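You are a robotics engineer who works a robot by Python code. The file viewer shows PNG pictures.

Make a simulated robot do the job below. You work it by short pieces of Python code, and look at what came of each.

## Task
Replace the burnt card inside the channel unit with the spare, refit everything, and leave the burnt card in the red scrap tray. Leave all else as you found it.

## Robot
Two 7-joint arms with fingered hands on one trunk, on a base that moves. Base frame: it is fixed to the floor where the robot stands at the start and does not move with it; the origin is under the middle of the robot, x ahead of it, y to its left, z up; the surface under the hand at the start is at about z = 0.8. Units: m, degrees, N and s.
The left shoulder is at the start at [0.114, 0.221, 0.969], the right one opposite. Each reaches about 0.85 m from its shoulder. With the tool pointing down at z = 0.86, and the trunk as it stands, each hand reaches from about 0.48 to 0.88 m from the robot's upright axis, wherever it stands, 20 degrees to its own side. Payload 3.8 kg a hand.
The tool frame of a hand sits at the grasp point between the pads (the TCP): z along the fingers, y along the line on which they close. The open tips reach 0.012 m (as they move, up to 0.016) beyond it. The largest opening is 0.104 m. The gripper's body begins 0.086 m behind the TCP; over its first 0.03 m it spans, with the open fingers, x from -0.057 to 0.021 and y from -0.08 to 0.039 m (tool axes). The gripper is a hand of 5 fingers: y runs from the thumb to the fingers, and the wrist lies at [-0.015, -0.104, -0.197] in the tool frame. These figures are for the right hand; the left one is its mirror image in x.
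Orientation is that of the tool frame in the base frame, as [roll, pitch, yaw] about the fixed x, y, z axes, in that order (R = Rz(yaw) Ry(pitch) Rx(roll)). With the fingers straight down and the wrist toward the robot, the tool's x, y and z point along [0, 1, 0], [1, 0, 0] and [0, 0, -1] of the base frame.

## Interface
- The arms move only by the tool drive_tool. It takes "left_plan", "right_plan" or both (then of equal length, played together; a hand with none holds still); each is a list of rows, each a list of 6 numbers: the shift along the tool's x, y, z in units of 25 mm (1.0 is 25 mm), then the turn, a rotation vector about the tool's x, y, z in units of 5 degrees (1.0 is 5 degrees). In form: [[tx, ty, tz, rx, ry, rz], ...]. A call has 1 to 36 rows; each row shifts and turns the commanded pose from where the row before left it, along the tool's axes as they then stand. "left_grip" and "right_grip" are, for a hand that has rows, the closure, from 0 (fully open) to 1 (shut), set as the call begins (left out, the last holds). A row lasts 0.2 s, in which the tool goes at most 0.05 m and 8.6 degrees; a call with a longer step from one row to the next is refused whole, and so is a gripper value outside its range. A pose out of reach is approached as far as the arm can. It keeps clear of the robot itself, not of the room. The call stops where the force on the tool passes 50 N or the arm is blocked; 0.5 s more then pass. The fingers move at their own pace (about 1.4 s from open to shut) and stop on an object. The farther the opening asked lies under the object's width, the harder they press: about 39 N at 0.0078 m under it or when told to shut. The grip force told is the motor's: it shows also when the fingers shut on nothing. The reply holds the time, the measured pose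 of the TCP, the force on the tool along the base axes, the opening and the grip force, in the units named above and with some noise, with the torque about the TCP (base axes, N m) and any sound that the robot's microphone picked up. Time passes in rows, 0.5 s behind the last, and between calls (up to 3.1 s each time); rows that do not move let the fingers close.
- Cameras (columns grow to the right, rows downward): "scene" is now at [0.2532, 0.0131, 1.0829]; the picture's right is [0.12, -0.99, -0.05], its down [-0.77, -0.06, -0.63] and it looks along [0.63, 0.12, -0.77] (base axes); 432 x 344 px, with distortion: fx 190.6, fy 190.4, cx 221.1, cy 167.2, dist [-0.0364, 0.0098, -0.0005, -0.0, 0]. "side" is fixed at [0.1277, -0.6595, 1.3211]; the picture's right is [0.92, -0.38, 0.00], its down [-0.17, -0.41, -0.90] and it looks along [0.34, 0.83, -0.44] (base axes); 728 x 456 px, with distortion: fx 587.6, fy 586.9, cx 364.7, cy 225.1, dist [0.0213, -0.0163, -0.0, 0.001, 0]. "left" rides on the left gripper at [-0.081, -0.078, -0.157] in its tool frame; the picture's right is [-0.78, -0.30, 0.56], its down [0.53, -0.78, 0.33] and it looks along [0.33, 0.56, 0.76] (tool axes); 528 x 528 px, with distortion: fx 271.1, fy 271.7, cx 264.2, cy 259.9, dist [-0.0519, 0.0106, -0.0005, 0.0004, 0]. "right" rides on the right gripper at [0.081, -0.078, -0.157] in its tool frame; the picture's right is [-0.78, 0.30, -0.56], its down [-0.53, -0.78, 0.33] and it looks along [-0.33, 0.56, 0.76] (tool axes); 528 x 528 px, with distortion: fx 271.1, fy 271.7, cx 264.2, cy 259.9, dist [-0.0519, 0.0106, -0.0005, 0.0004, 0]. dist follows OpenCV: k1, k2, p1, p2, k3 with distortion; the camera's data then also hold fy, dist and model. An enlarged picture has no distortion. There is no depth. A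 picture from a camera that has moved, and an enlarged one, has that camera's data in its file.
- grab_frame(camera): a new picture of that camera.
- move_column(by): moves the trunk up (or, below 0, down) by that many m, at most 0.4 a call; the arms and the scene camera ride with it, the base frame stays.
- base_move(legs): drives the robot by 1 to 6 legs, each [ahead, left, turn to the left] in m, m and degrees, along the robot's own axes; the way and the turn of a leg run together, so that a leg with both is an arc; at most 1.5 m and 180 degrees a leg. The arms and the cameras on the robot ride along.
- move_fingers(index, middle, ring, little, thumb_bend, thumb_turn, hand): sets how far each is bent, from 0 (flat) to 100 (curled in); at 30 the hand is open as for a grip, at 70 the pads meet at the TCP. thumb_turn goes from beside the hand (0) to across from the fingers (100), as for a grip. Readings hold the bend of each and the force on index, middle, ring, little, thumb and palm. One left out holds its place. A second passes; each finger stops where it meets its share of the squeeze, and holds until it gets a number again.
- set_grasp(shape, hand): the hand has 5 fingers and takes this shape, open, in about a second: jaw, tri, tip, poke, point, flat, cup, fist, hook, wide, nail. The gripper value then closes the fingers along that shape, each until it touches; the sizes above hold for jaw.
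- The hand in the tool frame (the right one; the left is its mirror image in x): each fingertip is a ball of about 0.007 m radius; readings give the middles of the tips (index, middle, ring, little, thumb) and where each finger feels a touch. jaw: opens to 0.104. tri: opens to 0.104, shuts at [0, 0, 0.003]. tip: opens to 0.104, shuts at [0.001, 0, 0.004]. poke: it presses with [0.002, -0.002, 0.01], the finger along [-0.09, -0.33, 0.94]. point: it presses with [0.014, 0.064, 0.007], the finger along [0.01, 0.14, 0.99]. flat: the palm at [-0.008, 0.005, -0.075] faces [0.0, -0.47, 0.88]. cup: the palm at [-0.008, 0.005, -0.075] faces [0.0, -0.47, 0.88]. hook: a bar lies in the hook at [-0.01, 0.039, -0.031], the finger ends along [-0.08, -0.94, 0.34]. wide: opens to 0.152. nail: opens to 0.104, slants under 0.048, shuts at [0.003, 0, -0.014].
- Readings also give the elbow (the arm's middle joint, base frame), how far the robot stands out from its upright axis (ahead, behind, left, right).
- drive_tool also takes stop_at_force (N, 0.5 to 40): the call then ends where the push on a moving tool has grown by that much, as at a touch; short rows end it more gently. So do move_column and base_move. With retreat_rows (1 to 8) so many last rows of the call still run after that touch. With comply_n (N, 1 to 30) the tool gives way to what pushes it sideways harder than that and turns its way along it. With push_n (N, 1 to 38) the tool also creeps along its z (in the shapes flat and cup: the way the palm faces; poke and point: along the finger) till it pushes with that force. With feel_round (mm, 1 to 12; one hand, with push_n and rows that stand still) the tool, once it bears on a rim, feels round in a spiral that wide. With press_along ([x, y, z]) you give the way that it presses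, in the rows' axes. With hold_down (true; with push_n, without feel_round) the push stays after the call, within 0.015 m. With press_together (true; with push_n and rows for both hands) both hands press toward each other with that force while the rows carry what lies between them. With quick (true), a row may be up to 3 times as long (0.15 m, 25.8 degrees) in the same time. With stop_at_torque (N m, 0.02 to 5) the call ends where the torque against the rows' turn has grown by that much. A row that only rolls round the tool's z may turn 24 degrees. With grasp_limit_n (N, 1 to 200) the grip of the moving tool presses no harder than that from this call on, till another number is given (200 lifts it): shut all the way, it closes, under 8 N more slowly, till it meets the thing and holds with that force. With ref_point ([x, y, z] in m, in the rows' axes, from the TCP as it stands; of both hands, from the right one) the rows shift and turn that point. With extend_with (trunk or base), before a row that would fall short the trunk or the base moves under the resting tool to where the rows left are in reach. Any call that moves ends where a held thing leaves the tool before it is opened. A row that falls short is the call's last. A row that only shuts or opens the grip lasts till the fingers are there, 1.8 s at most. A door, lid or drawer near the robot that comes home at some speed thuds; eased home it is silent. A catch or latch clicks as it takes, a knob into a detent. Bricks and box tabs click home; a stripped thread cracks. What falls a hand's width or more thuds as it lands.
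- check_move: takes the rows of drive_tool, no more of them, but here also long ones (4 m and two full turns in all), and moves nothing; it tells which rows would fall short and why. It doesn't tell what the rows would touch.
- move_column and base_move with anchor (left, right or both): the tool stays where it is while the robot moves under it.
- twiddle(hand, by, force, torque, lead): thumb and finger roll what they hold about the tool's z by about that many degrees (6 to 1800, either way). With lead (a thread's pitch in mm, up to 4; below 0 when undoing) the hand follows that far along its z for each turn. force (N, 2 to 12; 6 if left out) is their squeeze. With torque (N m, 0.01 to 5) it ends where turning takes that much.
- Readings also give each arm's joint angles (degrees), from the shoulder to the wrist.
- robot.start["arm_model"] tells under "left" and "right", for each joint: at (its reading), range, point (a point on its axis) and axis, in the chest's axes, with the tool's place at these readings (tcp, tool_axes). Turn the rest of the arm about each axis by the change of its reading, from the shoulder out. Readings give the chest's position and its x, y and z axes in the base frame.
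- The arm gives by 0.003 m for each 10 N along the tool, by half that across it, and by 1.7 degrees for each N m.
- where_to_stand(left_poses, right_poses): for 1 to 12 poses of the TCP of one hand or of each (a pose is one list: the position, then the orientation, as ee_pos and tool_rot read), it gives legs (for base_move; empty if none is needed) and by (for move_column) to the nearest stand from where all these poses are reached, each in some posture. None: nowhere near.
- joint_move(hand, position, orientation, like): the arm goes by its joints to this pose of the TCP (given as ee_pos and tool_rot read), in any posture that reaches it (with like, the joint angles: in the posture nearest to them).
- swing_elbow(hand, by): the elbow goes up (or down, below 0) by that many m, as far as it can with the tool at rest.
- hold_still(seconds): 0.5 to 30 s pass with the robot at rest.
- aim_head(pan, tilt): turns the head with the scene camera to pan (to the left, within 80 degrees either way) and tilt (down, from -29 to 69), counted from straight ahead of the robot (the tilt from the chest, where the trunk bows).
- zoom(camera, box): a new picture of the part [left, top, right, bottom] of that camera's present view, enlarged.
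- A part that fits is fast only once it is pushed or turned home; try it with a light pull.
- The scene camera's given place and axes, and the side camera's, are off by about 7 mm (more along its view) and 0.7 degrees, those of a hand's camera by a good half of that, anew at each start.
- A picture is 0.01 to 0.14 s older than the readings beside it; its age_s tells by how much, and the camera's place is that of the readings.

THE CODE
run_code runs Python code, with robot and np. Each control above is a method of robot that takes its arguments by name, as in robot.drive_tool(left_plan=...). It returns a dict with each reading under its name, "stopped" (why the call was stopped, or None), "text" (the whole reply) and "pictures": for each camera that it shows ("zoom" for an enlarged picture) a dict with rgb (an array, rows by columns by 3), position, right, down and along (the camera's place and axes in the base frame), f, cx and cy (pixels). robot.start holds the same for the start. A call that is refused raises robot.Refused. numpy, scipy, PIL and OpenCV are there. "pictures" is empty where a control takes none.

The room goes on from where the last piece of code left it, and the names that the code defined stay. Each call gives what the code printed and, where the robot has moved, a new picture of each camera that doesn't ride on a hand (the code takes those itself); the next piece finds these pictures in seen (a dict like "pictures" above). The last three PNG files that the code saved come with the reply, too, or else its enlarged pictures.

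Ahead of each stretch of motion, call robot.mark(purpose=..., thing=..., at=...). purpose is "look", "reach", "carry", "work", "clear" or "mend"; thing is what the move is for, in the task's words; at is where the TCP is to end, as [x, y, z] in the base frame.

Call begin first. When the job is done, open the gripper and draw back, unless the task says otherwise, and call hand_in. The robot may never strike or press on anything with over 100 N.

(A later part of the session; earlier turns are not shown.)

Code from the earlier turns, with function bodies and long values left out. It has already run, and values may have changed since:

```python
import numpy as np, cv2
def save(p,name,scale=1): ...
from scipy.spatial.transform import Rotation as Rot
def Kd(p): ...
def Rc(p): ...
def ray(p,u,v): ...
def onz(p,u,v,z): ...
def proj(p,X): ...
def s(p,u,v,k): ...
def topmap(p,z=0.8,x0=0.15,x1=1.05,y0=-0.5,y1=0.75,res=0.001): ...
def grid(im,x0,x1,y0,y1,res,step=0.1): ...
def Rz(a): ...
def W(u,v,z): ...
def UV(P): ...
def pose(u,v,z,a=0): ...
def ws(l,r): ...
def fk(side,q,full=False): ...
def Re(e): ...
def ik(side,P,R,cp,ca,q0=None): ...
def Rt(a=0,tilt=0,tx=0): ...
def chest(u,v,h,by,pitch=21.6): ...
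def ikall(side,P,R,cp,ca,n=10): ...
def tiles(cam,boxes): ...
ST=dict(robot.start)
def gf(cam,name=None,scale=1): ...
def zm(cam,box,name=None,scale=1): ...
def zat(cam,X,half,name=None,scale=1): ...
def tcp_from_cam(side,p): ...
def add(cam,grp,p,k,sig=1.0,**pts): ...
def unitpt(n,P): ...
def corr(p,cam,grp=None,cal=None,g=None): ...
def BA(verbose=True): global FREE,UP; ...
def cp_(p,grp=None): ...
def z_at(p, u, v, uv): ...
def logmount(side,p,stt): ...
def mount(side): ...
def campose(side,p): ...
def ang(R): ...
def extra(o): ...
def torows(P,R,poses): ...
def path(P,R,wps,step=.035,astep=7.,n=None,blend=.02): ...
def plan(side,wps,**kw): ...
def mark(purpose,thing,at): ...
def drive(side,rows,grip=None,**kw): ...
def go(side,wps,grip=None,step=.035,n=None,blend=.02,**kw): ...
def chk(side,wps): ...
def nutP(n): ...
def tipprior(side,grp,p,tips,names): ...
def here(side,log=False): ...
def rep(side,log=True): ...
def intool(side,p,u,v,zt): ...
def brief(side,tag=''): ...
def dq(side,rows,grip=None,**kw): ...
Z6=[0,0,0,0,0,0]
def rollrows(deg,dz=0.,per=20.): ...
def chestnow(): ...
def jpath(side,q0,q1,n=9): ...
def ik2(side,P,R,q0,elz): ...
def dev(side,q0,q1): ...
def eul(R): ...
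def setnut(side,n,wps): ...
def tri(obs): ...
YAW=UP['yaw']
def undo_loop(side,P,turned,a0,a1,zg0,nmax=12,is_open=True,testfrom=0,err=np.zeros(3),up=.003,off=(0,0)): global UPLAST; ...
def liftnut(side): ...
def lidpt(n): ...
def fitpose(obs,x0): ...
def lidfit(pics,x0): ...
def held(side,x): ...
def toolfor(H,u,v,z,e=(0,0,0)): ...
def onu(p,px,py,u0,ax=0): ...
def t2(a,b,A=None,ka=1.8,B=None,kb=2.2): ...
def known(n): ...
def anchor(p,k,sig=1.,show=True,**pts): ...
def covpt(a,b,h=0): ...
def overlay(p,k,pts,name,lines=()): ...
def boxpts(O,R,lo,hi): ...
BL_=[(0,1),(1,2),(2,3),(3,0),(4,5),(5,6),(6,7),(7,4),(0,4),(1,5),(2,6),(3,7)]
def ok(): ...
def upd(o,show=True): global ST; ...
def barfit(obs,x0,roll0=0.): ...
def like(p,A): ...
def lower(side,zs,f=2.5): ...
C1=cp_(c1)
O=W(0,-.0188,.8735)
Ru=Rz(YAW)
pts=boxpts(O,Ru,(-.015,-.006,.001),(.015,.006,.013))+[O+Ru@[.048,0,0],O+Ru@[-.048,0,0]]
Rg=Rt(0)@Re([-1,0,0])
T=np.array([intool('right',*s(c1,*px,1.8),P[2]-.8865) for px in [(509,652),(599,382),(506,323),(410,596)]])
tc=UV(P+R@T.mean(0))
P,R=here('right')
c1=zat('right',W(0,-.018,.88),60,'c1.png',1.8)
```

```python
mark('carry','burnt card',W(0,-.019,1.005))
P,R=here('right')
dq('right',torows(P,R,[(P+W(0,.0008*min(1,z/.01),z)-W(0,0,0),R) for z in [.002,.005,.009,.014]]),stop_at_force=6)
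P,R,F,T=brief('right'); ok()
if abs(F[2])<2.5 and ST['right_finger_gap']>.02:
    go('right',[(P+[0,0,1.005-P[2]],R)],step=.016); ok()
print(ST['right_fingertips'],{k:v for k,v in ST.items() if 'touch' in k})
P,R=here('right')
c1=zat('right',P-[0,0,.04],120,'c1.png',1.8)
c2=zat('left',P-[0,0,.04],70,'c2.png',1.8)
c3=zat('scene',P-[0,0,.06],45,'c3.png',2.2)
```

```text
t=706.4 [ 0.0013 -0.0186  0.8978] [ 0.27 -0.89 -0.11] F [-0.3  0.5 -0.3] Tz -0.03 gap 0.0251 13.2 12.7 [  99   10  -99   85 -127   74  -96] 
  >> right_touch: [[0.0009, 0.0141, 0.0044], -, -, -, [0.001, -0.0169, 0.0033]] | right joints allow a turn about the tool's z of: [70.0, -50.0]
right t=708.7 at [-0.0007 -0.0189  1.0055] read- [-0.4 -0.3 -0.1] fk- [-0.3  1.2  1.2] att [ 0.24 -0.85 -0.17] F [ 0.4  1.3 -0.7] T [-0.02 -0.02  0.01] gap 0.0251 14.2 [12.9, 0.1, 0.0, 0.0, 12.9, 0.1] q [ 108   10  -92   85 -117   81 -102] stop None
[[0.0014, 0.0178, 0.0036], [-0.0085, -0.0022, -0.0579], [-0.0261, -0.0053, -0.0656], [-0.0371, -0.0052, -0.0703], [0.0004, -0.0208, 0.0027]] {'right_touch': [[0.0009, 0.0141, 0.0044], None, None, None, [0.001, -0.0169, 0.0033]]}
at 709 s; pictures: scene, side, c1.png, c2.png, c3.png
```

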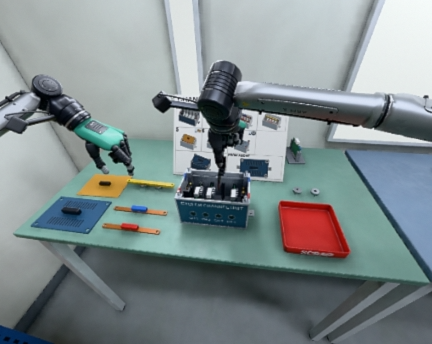

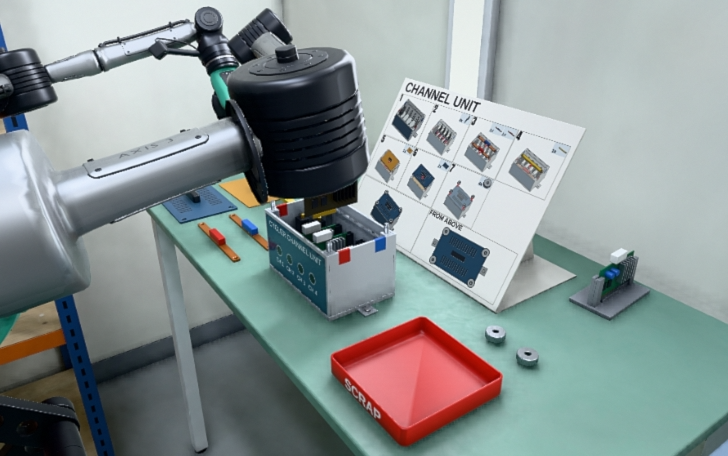

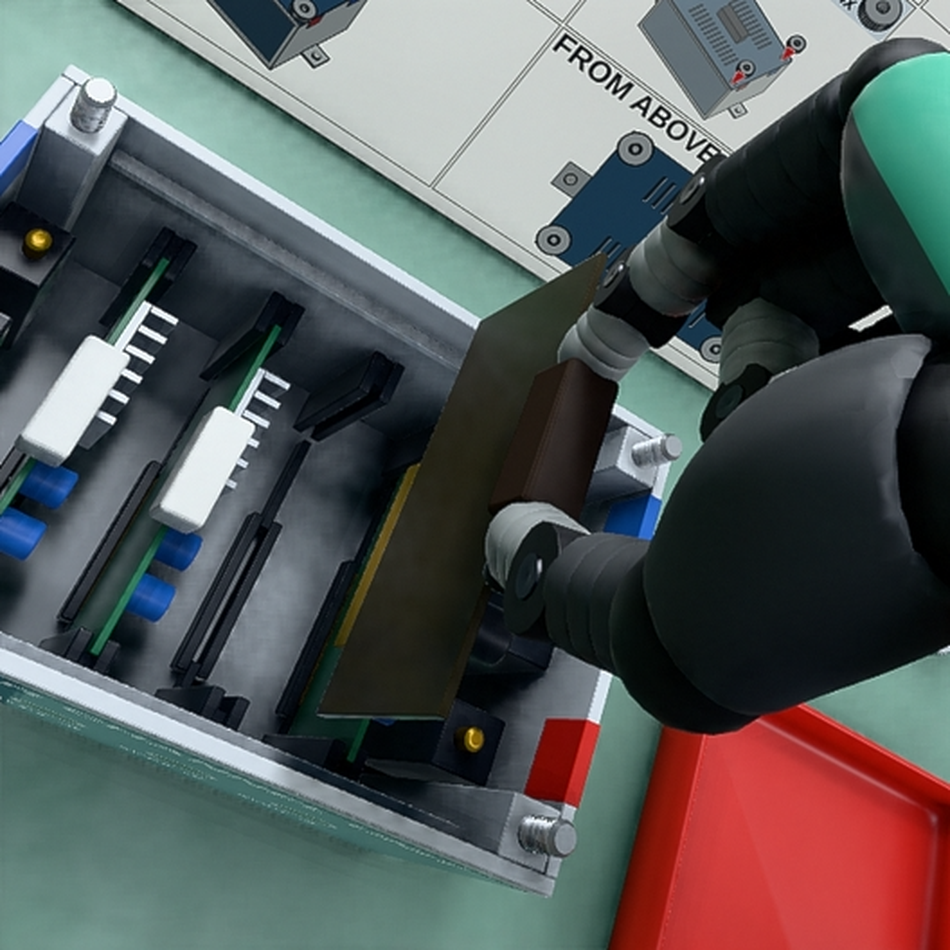

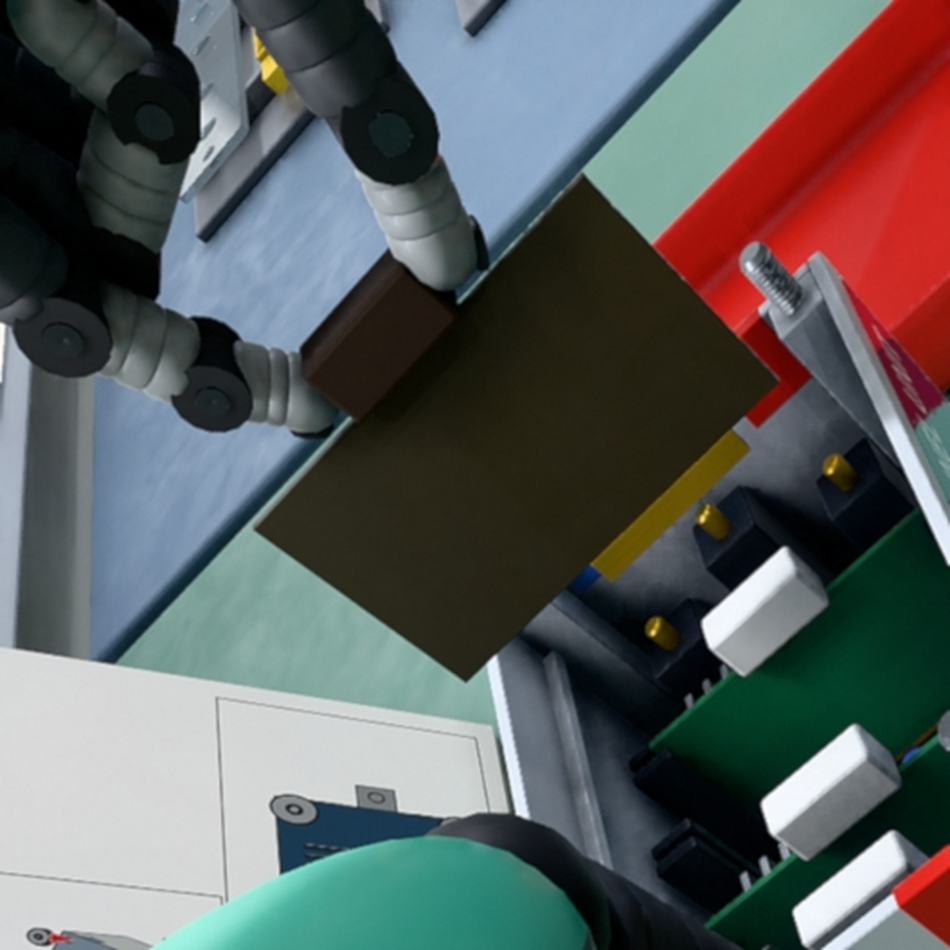

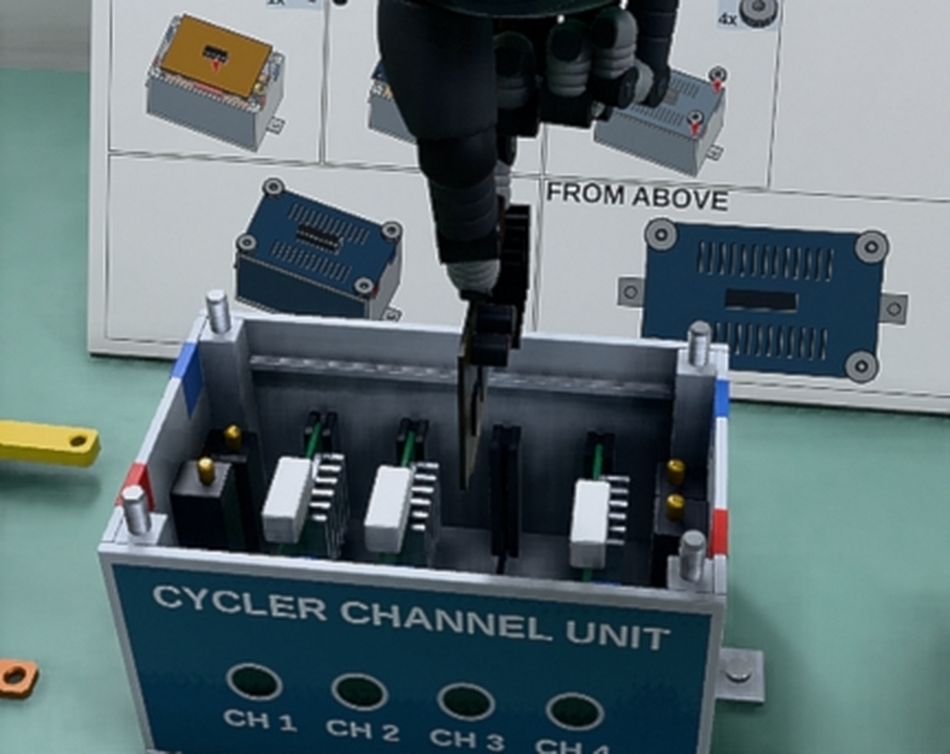

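```python
C1=anchor(c1,1.8,pBL=(98,92),pBR=(671,446),pFR=(562,838),bL=(38,238),rR=(474,740)); C2=anchor(c2,1.8,pFR=(753,255),rR=(833,463),yR=(707,514),bR=(656,626))
cd={}
for n,a,b in [('TB',(606,252),(254,527)),('TF',(443,717),(584,174)),('BB',(480,322),(466,682)),('BF',(317,714),(778,381)),('gTB',(419,464),(593,563)),('gBB',(406,468),(611,582)),('gTF',(345,644),(732,428)),('gBF',(335,643),(749,448))]:
    X,e=t2(a,b,C1,1.8,C2,1.8); cd[n]=X; print(n,X,e)
P,R=here('right'); print(UV(P))
ex=(cd['TB']-cd['TF']+cd['BB']-cd['BF']); ex/=np.linalg.norm(ex); ez=(cd['TB']+cd['TF']-cd['BB']-cd['BF']); ez-=ex*(ez@ex); ez/=np.linalg.norm(ez); Rc0=np.c_[ex,np.cross(ez,ex),ez]; c0=(cd['TB']+cd['TF'])/2
print(Rot.from_matrix(Rc0).as_euler('xyz',degrees=True),c0)
for n,X in cd.items(): print(n,np.round(Rc0.T@(X-c0)*1e3,1))
sl1=zat('right',W(0,-.018,.85),62,'sl1.png',1.8); SL1=like(sl1,C1)
tr=zat('side',W(-.04,-.285,.81),75,'tr.png',1.5)
sl2=zat('left',W(0.03,-.018,.87),30,'sl2.png',1.8); SL2=like(sl2,C2)
```

```text
anchor before [-0.7 -3.9 -0.7 -2.1 -0.4 -2.9 -1.5 -2.3 -1.1 -3.3] after [ 0.3 -0.7 -0.   0.4  0.4  0.1 -0.5  0.5 -0.3 -0.6] [0.4 0.7 0.4] [ 0.09 -0.03  0.05]
anchor before [ 0.7  6.3  0.3  5.3 -1.1  3.3  0.7  4.3] after [ 0.5  1.   0.2  0.6 -1.3 -1.3  0.5 -0. ] [ 0.5  0.3 -0.6] [ 0.12 -0.04  0.07]
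TB [ 0.0464 -0.0171  0.9944] [0.2, 0.2]
TF [-0.0497 -0.0179  0.9942] [0.1, 0.1]
BB [ 0.0461 -0.0157  0.9407] [0.2, 0.2]
BF [-0.0498 -0.0165  0.9409] [0.1, 0.1]
gTB [ 0.0058 -0.0157  0.9404] [0.0, 0.0]
gBB [ 0.0059 -0.0151  0.9347] [0.3, 0.3]
gTF [-0.036  -0.0163  0.9405] [0.2, 0.2]
gBF [-0.0356 -0.0161  0.9349] [0.1, 0.1]
[-0.0007 -0.0189  1.0055]
[1.5316 0.0032 0.467 ] [-0.0016 -0.0175  0.9943]
TB [48.1  0.   0.1]
TF [-48.1  -0.   -0.1]
BB [ 47.8  -0.  -53.6]
BF [-48.1   0.  -53.4]
gTB [  7.4   0.3 -53.9]
gBB [  7.6   0.8 -59.6]
gTF [-34.3   0.1 -53.8]
gBF [-33.9   0.1 -59.4]
at 709 s; pictures: sl1.png, tr.png, sl2.png
```

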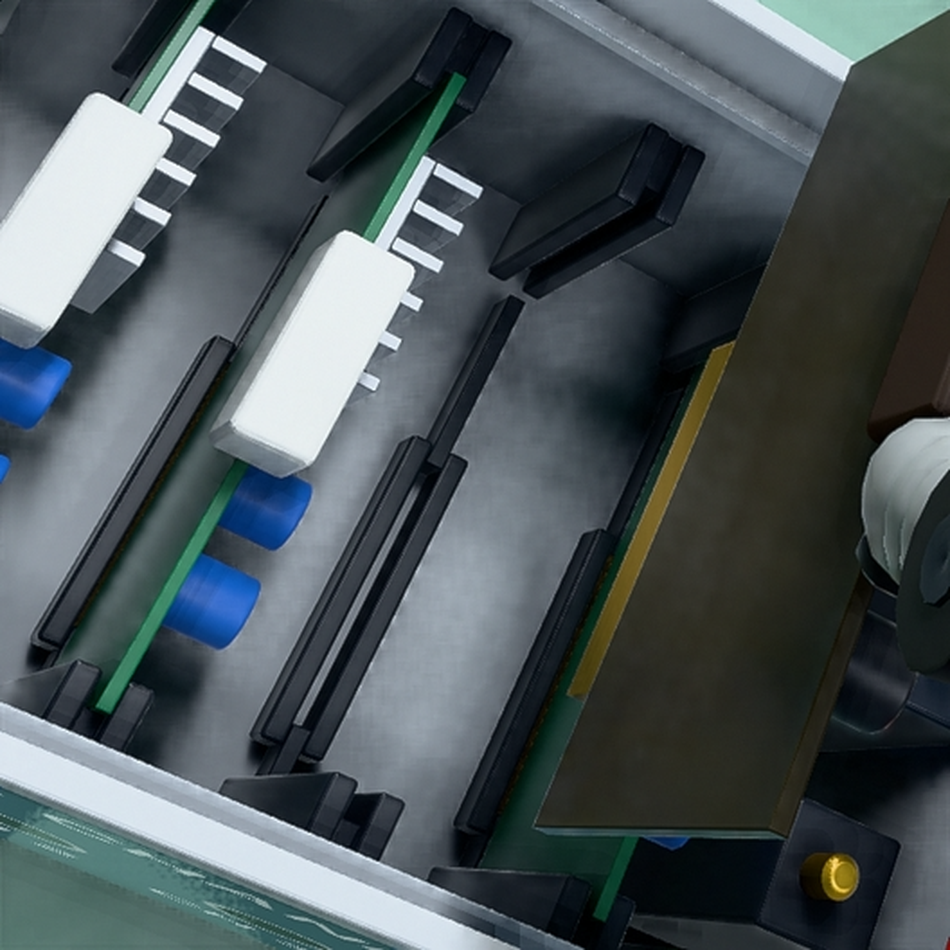

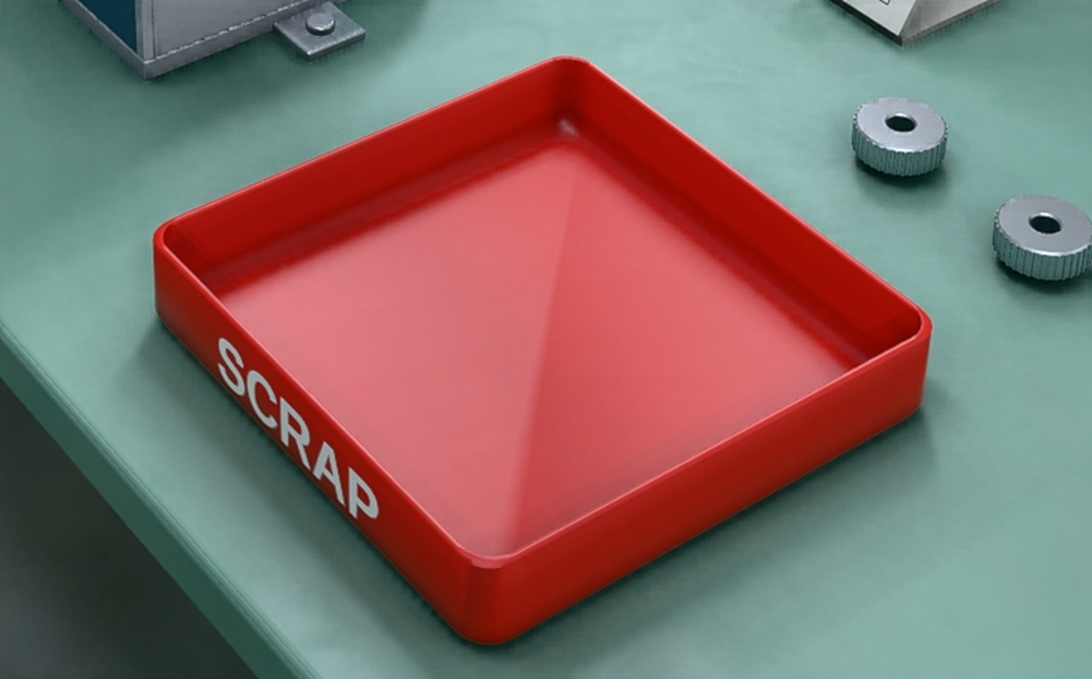

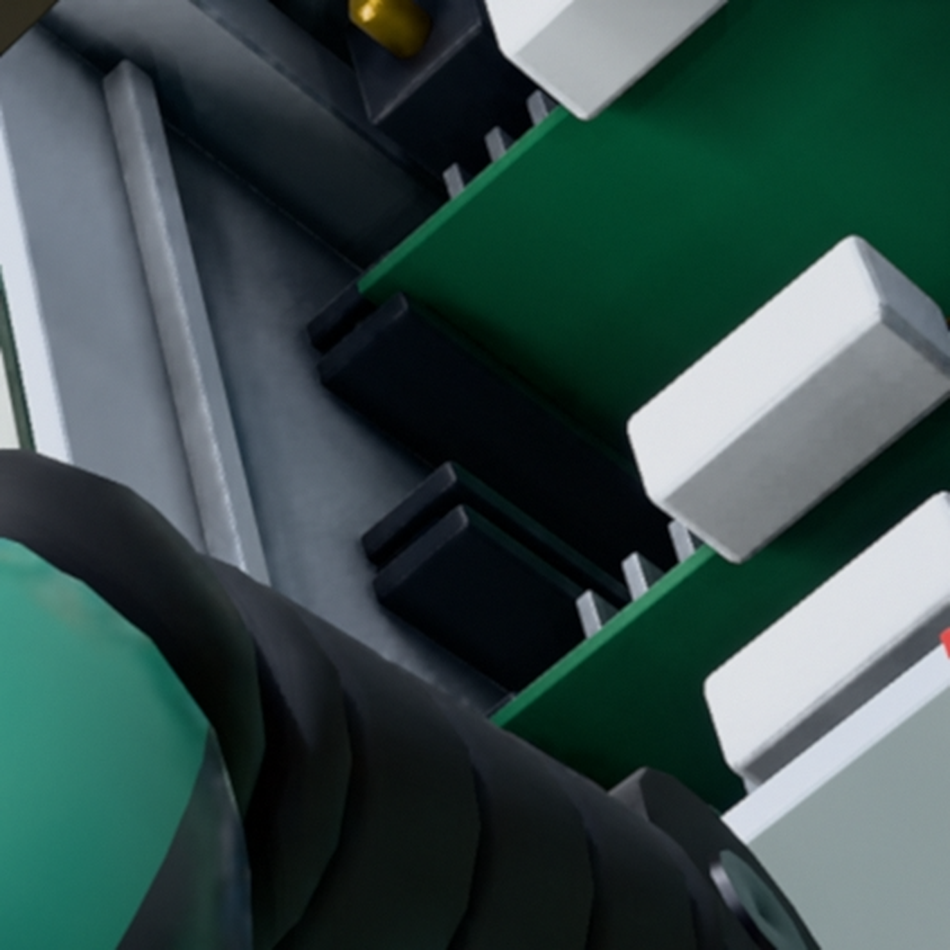

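```python
for n,a,b in [('L rail far-left',(650,124),(380,602)),('L far-right',(668,132),(374,581)),('L near-left',(618,194),(470,527)),('L near-right',(637,203),(461,505)),('R far-left',(688,146),(368,560)),('R far-right',(706,152),(360,539)),('R near-left',(655,216),(458,484)),('R near-right',(671,225),(449,462))]:
    print(n,t2(a,b,SL1,1.8,SL2,1.8))
print('near guide',[UV(onz(*s(SL1,*px,1.8),.869)) for px in [(337,771),(357,781),(384,793),(404,801),(341,819),(365,828)]])
print('ch2 card ends',[UV(onz(*s(SL1,*px,1.8),.873)) for px in [(458,76),(103,709)]])
print('socket',[UV(onz(*s(SL1,*px,1.8),.818)) for px in [(405,436),(425,440),(448,454),(466,460),(252,737),(275,742),(303,752),(318,757)]])
TR=cp_(tr)
print('tray rim',[UV(onz(*s(TR,*px,1.5),.825)) for px in [(570,57),(932,318),(490,568),(153,235)]], 'bottom',[UV(onz(*s(TR,*px,1.5),.80)) for px in [(922,408),(490,645),(156,315)]])
for n,a,b in [('BL',(570,60),None)]: pass
HC=held('right',[c0[0],c0[1]-.001,c0[2],1.53,0,.47]); print(HC)
```

```text
L rail far-left (array([ 0.058 , -0.0132,  0.8689]), [0.3, 0.3])
L far-right (array([ 0.0581, -0.0164,  0.8691]), [0.2, 0.2])
L near-left (array([ 0.0451, -0.0136,  0.8685]), [0.2, 0.2])
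L near-right (array([ 0.0451, -0.0169,  0.8689]), [0.2, 0.2])
R far-left (array([ 0.0583, -0.0205,  0.8685]), [0.4, 0.4])
R far-right (array([ 0.0585, -0.0235,  0.8691]), [0.2, 0.2])
R near-left (array([ 0.045 , -0.0205,  0.8685]), [0.3, 0.3])
R near-right (array([ 0.0447, -0.0233,  0.8693]), [0.3, 0.3])
near guide [array([-0.0441, -0.0134,  0.869 ]), array([-0.0443, -0.0164,  0.869 ]), array([-0.0443, -0.0204,  0.869 ]), array([-0.0442, -0.0234,  0.869 ]), array([-0.049 , -0.0167,  0.869 ]), array([-0.0489, -0.0201,  0.869 ])]
ch2 card ends [array([0.0466, 0.0177, 0.873 ]), array([-0.0487,  0.0177,  0.873 ])]
socket [array([ 0.0107, -0.0119,  0.818 ]), array([ 0.0116, -0.0152,  0.818 ]), array([ 0.0113, -0.0198,  0.818 ]), array([ 0.0117, -0.023 ,  0.818 ]), array([-0.0387, -0.0122,  0.818 ]), array([-0.038 , -0.0157,  0.818 ]), array([-0.0378, -0.0203,  0.818 ]), array([-0.0376, -0.0228,  0.818 ])]
tray rim [array([ 0.0375, -0.1959,  0.825 ]), array([ 0.0394, -0.3496,  0.825 ]), array([-0.1172, -0.3513,  0.825 ]), array([-0.1176, -0.1943,  0.825 ])] bottom [array([ 0.033, -0.355,  0.8  ]), array([-0.1173, -0.3524,  0.8   ]), array([-0.1204, -0.1988,  0.8   ])]
(array([ 0.0003, -0.0011,  0.0113]), array([[ 0.0111,  0.9997, -0.0226],
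       [ 0.9998, -0.0108,  0.0151],
       [ 0.0149, -0.0227, -0.9996]]))
at 709 s; pictures: none, as the robot has not moved
```

```python
Rl=Rt(0,-28)@Re([-1,0,0])
tong=HC[0]+HC[1]@np.array([0,0,-.0595]); print(tong)
Pt=W(-.04,-.311,.803)-Rl@tong; print(UV(Pt))
Pend=W(-.04,-.311+.0673*np.sin(np.radians(82)),.803+.0673*np.cos(np.radians(82)))-Rl@np.array([0,0,.0035]); print(UV(Pend))
wps=[(W(-.015,-.17,1.009),Rt(0,-3)@Re([-1,0,0])),(Pt+[0,0,.06],Rt(0,-22)@Re([-1,0,0])),(Pt+[0,0,.008],Rl)]
chk('right',wps+[(Pend,Rl)])
mark('carry','burnt card',Pend)
go('right',wps,step=.024,blend=.03); ok()
P,R,F,T=lower('right',[.003,.006,.009,.012],3)
c1=zat('right',P-[0,0,.04],130,'c1.png',1.8)
c3=zat('scene',P-[0,0,.04],45,'c3.png',2.2)
```

```text
[ 0.0016 -0.002   0.0707]
[-0.0393 -0.2792  0.8663]
[-0.0401 -0.2427  0.8155]
every row is in reach
right fingertips at the last pose, as now bent (base frame): [[0.423, -0.097, 0.811], [0.398, -0.081, 0.87], [0.398, -0.094, 0.884], [0.399, -0.102, 0.894], [0.385, -0.106, 0.812]]
  >> right_touch: [[-0.0005, 0.0135, 0.0047], -, -, -, [0.0019, -0.0158, 0.0023]] | right joints allow a turn about the tool's z of: [300.0, -50.0]
right t=712.4 at [-0.0383 -0.2792  0.8751] read- [-0.2 -0.8 -0. ] fk- [-1.5  0.3 -1.3] att [-28.01  -0.94   0.57] F [ 0.2 -0.5 -0.2] T [0.01 0.01 0.  ] gap 0.0238 14.0 [12.3, 0.1, 0.0, 0.0, 12.3, 0.0] q [ 102   41 -110  113 -138   87 -109] stop None
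touch t=713.6 [-0.0383 -0.2794  0.8634] [-28.1   -0.9    0.57] F [-0.3  0.2  2.4] Tz 0.00 gap 0.0239 12.5 12.8 [ 101   40 -111  112 -140   86 -109]
at 714 s; pictures: scene, side, c1.png, c3.png
```

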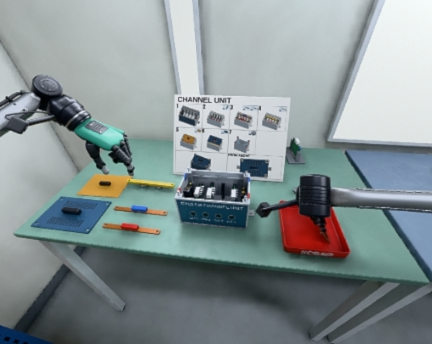

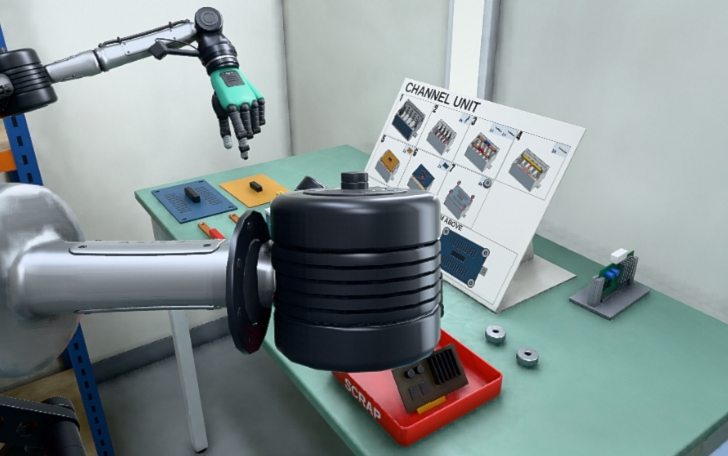

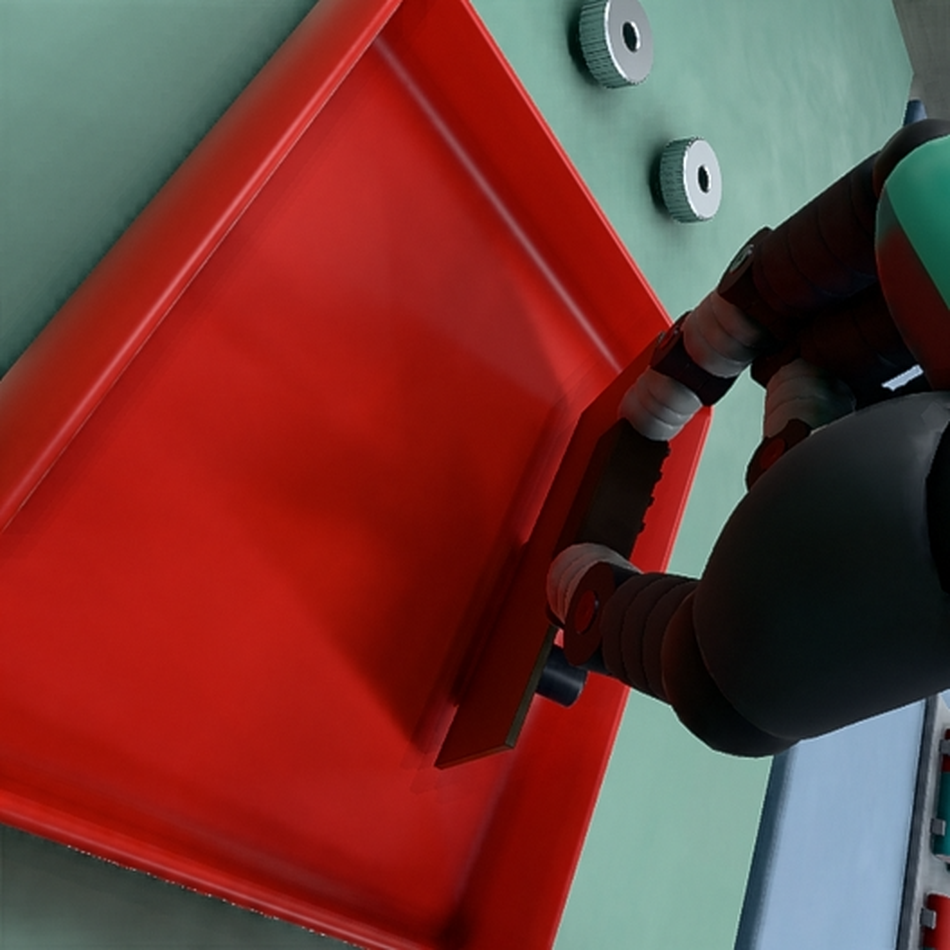

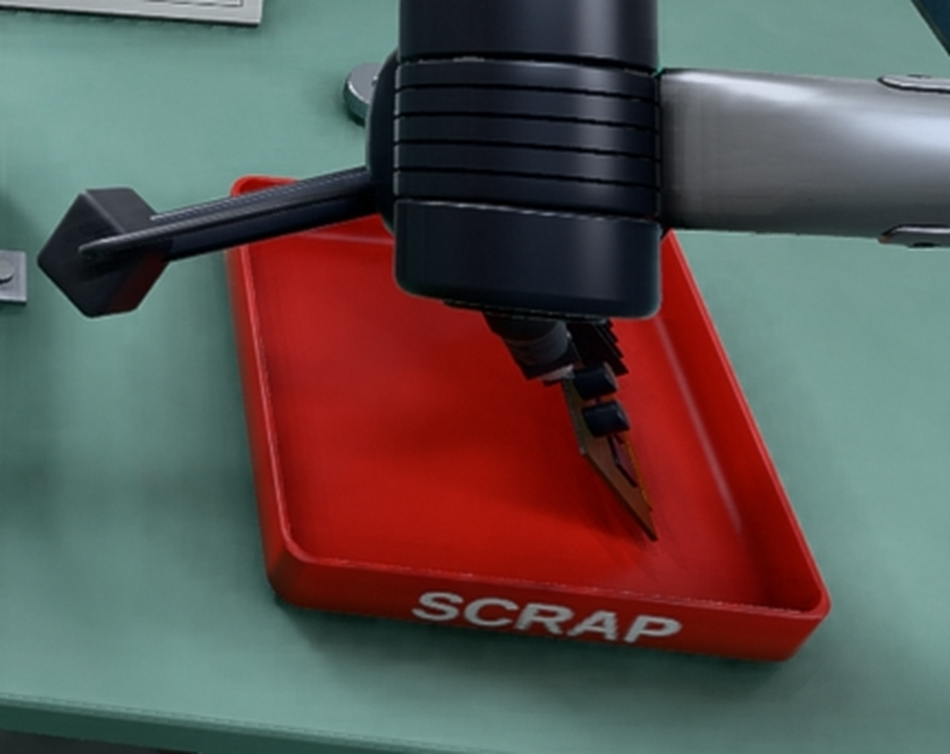

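```python
P,R=here('right')
pin0=UV(P+R@np.array([0,0,.0035])); th0=np.radians(27)
cv_,cz_=pin0[1]-.0673*np.sin(th0),pin0[2]-.0673*np.cos(th0); print(cv_,cz_)
ths=np.radians([31,37,44,51,58,65,71,76,79])
poses=[(W(pin0[0],cv_+.0673*np.sin(t)-.001,cz_+.0673*np.cos(t))-R@np.array([0,0,.0035]),R) for t in ths]
print(UV(poses[-1][0]))
drive('right',torows(P,R,poses),grip=1,grasp_limit_n=9,stop_at_force=6)
P,R=here('right')
c1=zat('right',P-[0,0,.02],130,'c1.png',1.8)
c3=zat('scene',P-[0,0,.02],45,'c3.png',2.2)
```

```text
-0.31163941229763475 0.8003291169576359
[-0.0383 -0.2449  0.8163]
  >> right_touch: [[-0.0003, 0.0142, 0.0048], -, -, -, [-0.0001, -0.0178, 0.0038]] | right joints allow a turn about the tool's z of: [140.0, -50.0]
right t=716.5 at [-0.0388 -0.2457  0.8169] read- [-0.2  0.9 -0.1] fk- [ 0.2  1.9 -0. ] att [-28.16  -0.94   0.46] F [-0.1 -1.1  2.2] T [-0.04  0.01 -0.01] gap 0.0248 9.2 [8.4, 0.0, 0.0, 0.0, 9.4, 0.0] q [  96   32 -112  106 -142   86 -104] stop None
at 717 s; pictures: scene, side, c1.png, c3.png
```

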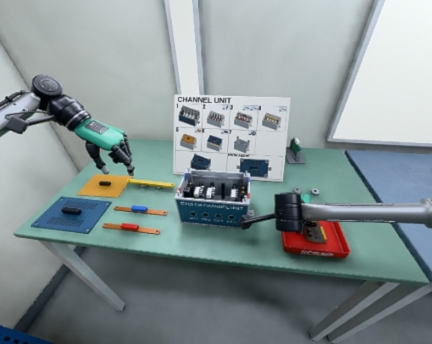

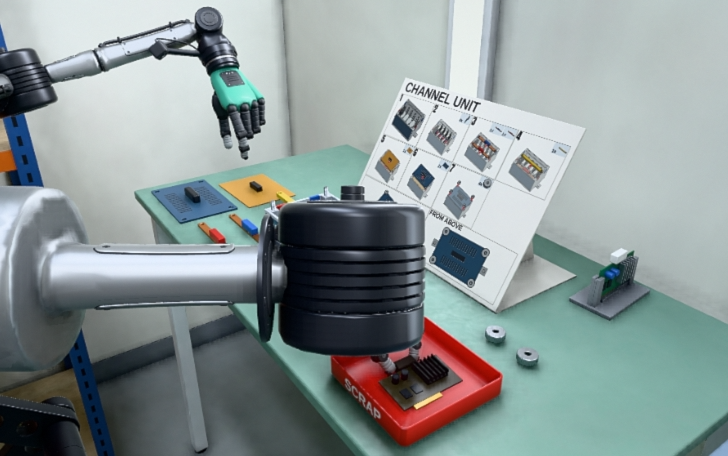

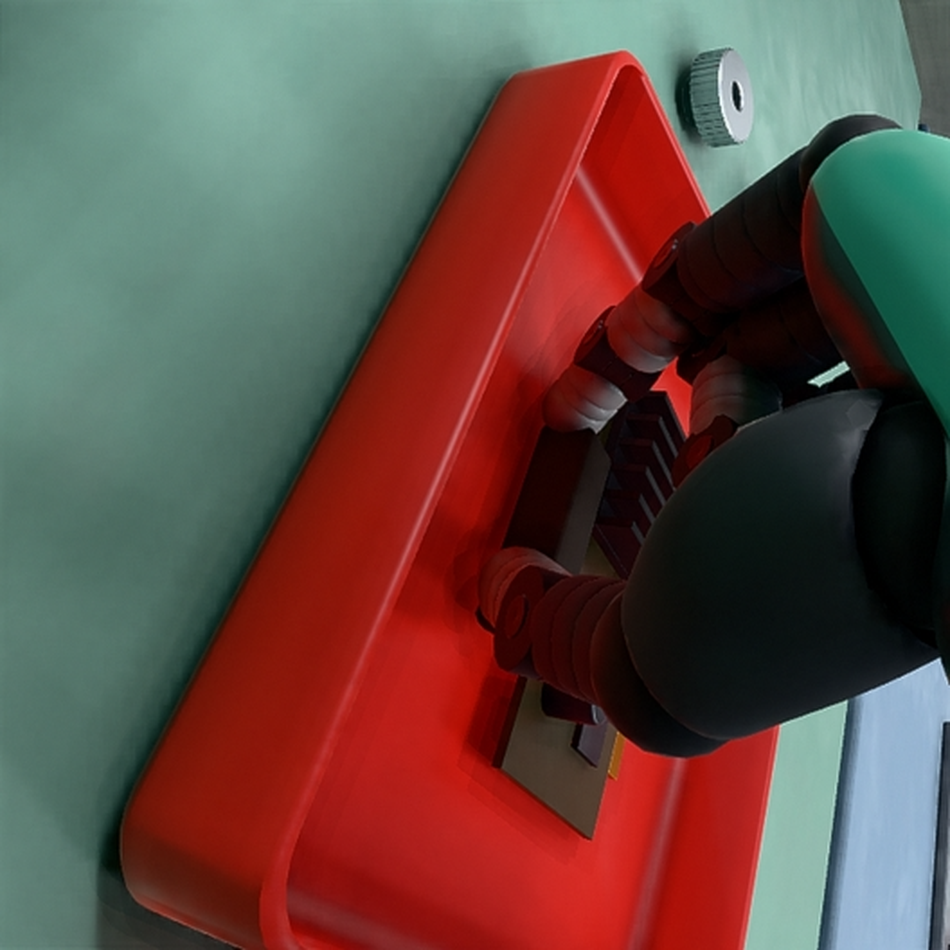

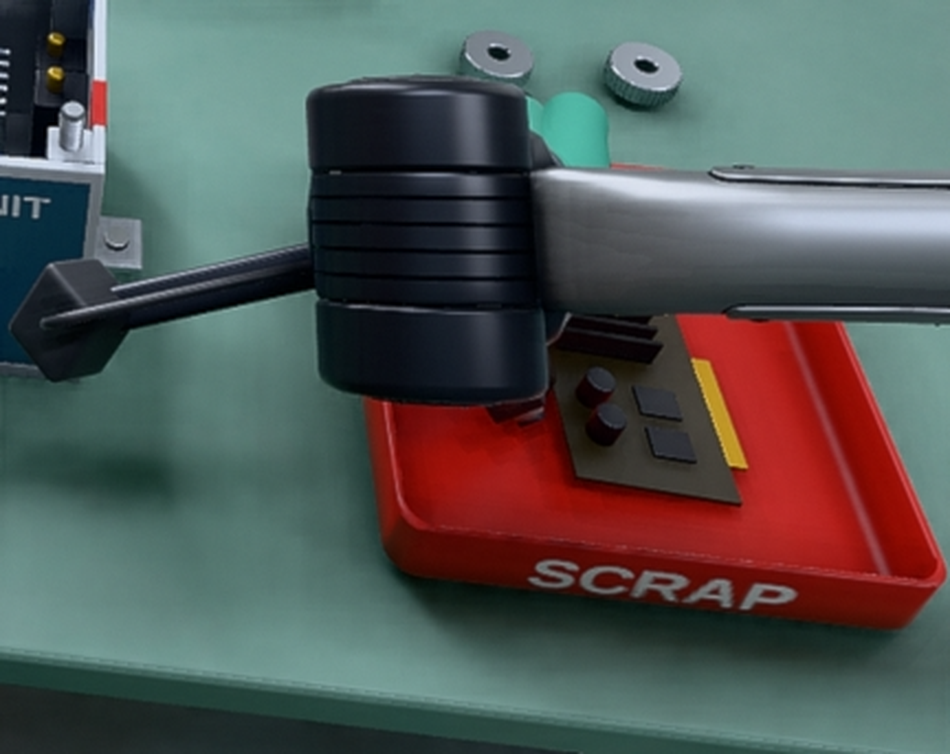

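```python
P,R=here('right')
dq('right',torows(P,R,[(P-[0,0,z],R) for z in (.0015,.003)]),stop_at_force=3)
mark('clear','burnt card',P)
drive('right',[Z6],grip=.6)
k1=zm('left',[330,0,528,198],'k1.png',1.8)
k2=zm('side',[0,330,200,456],'k2.png',1.5)
k3=gf('left','k3.png',1.8)
print(robot.where_to_stand(right_poses=[list(W(.338,-.299,z))+list(eul(Rt(4.5))) for z in (.877,.96)])['text'])
```

```text
>> stopped in row 2 (right hand): the force on the tool changed by as much as was asked; the commanded pose now lies on the row's line, as far along as the tool got
  >> right_touch: [-, -, -, -, [0.0033, -0.0376, 0.0114]] | right joints allow a turn about the tool's z of: [140.0, -50.0]
right t=719.1 at [-0.0371 -0.2437  0.8173] read- [-0.1  0.3 -0.2] fk- [-1.8  0.9 -0.5] att [-28.01  -0.9    0.59] F [0.6 0.5 2.8] T [-0.    0.09  0.01] gap 0.0454 3.7 [0.1, 0.1, 0.0, 0.0, 2.7, 0.1] q [  96   32 -112  106 -142   86 -104] stop None
legs: [[0.225, 0.0, 0.0]]
by: -0.1
at 719 s; pictures: scene, side, k1.png, k2.png, k3.png
```

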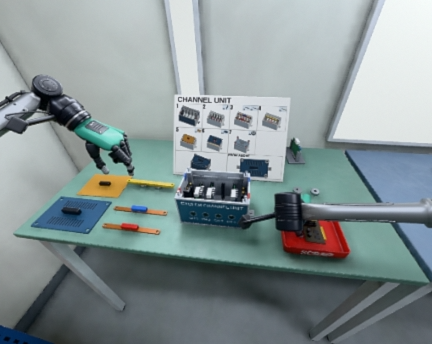

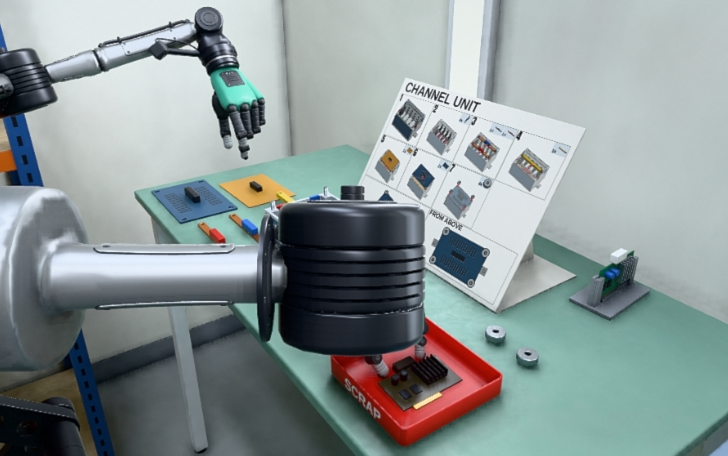

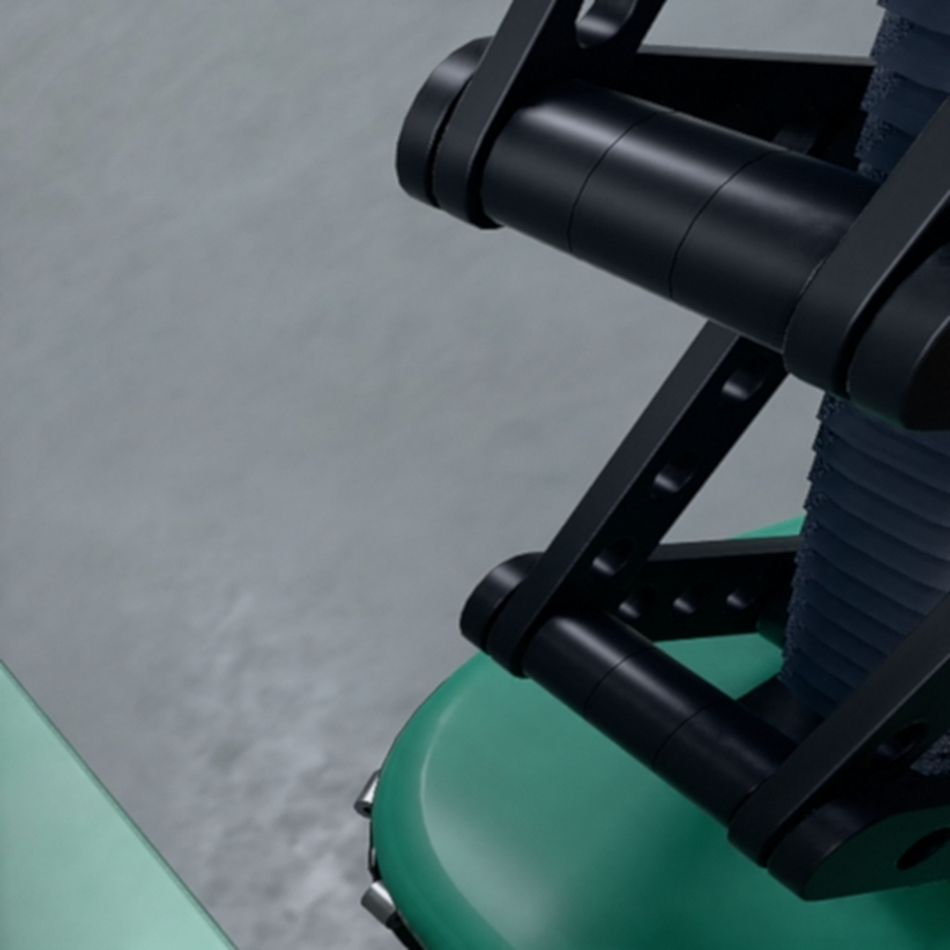

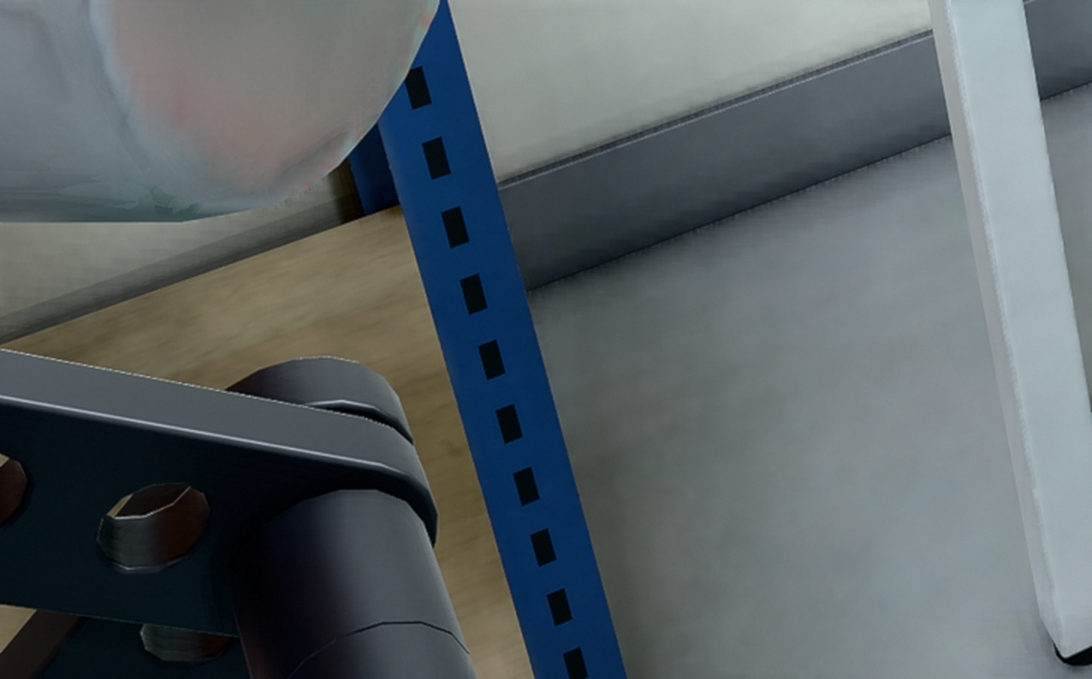

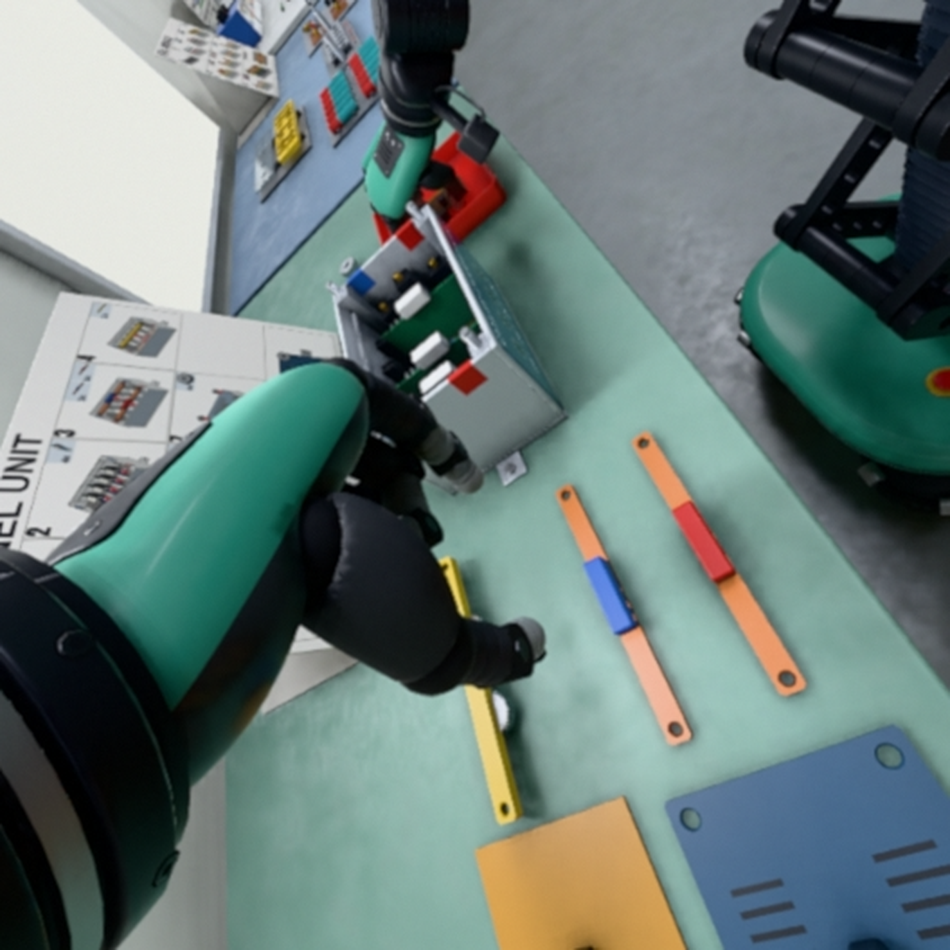

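```python
K1=cp_(k1);K2=cp_(k2)
for px in [(618,270),(700,128),(657,197),(640,690),(620,730),(672,655)]: print(px,onu(*s(K1,*px,1.8),-.082,1))
# tangent lines in the (u,z) plane
def line(p,px,k):
    o,r=ray(*s(p,*px,k)); o=UV(o); r=Rz(YAW).T@r; d=np.array([r[0],r[2]]); d/=np.linalg.norm(d); return np.array([o[0],o[2]]),np.array([-d[1],d[0]])
L=[line(K1,(618,270),1.8),line(K1,(700,128),1.8),line(K2,(455,610),1.5)]
import itertools
for sg in [(1,-1,1),(1,-1,-1),(-1,1,1),(-1,1,-1)]:
    A=np.array([[n[0],n[1],-g] for (o,n),g in zip(L,sg)]); b=np.array([n@o for o,n in L]); print(sg,np.linalg.solve(A,b))
CP,CA=chestnow(); fw=W(1,0,0)-W(0,0,0)
for adv in (.12,.15,.17,.19,.21):
    print(adv,[ (np.round(r[0]).astype(int).tolist(),round(r[1],1)) for r in [ik('right',W(.338,-.299,z),Rt(4.5),CP+fw*adv,CA,ST['right_joint angles']) for z in (.877,.945)]])
```

```text
(618, 270) [-0.4019 -0.082   0.7402]
(700, 128) [-0.4282 -0.082   0.7678]
(657, 197) [-0.4148 -0.082   0.7558]
(640, 690) [-0.4114 -0.082   0.5089]
(620, 730) [-0.4017 -0.082   0.4883]
(672, 655) [-0.4262 -0.082   0.519 ]
(1, -1, 1) [-0.4342  0.7299 -0.0201]
(1, -1, -1) [-0.3975  0.7763 -0.0177]
(-1, 1, 1) [-0.3975  0.7763  0.0177]
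(-1, 1, -1) [-0.4342  0.7299  0.0201]
0.12 [([93, 11, -96, 21, -90, 45, -172], np.float64(8.7)), ([99, 12, -95, 22, -90, 51, -172], np.float64(5.9))]
0.15 [([94, 22, -97, 42, -99, 46, -159], np.float64(0.0)), ([100, 24, -95, 44, -98, 53, -160], np.float64(0.0))]
0.17 [([95, 28, -99, 53, -103, 46, -151], np.float64(0.0)), ([101, 30, -97, 55, -100, 53, -153], np.float64(0.0))]
0.19 [([97, 33, -100, 62, -106, 47, -146], np.float64(0.0)), ([102, 34, -98, 64, -103, 54, -148], np.float64(0.0))]
0.21 [([97, 37, -101, 70, -110, 48, -141], np.float64(0.0)), ([103, 39, -98, 72, -106, 55, -144], np.float64(0.0))]
at 719 s; pictures: none, as the robot has not moved
```

```python
m1=zm('side',[400,90,700,340],'m1.png',1.5)
m2=zm('scene',[240,85,360,195],'m2.png',2.2)
m3=zm('left',[200,0,300,100],'m3.png',1.8)
print(m1['rgb'].shape,m2['rgb'].shape)
```

```text
(453, 728, 3) (343, 432, 3)
at 719 s; pictures: m1.png, m2.png, m3.png
```

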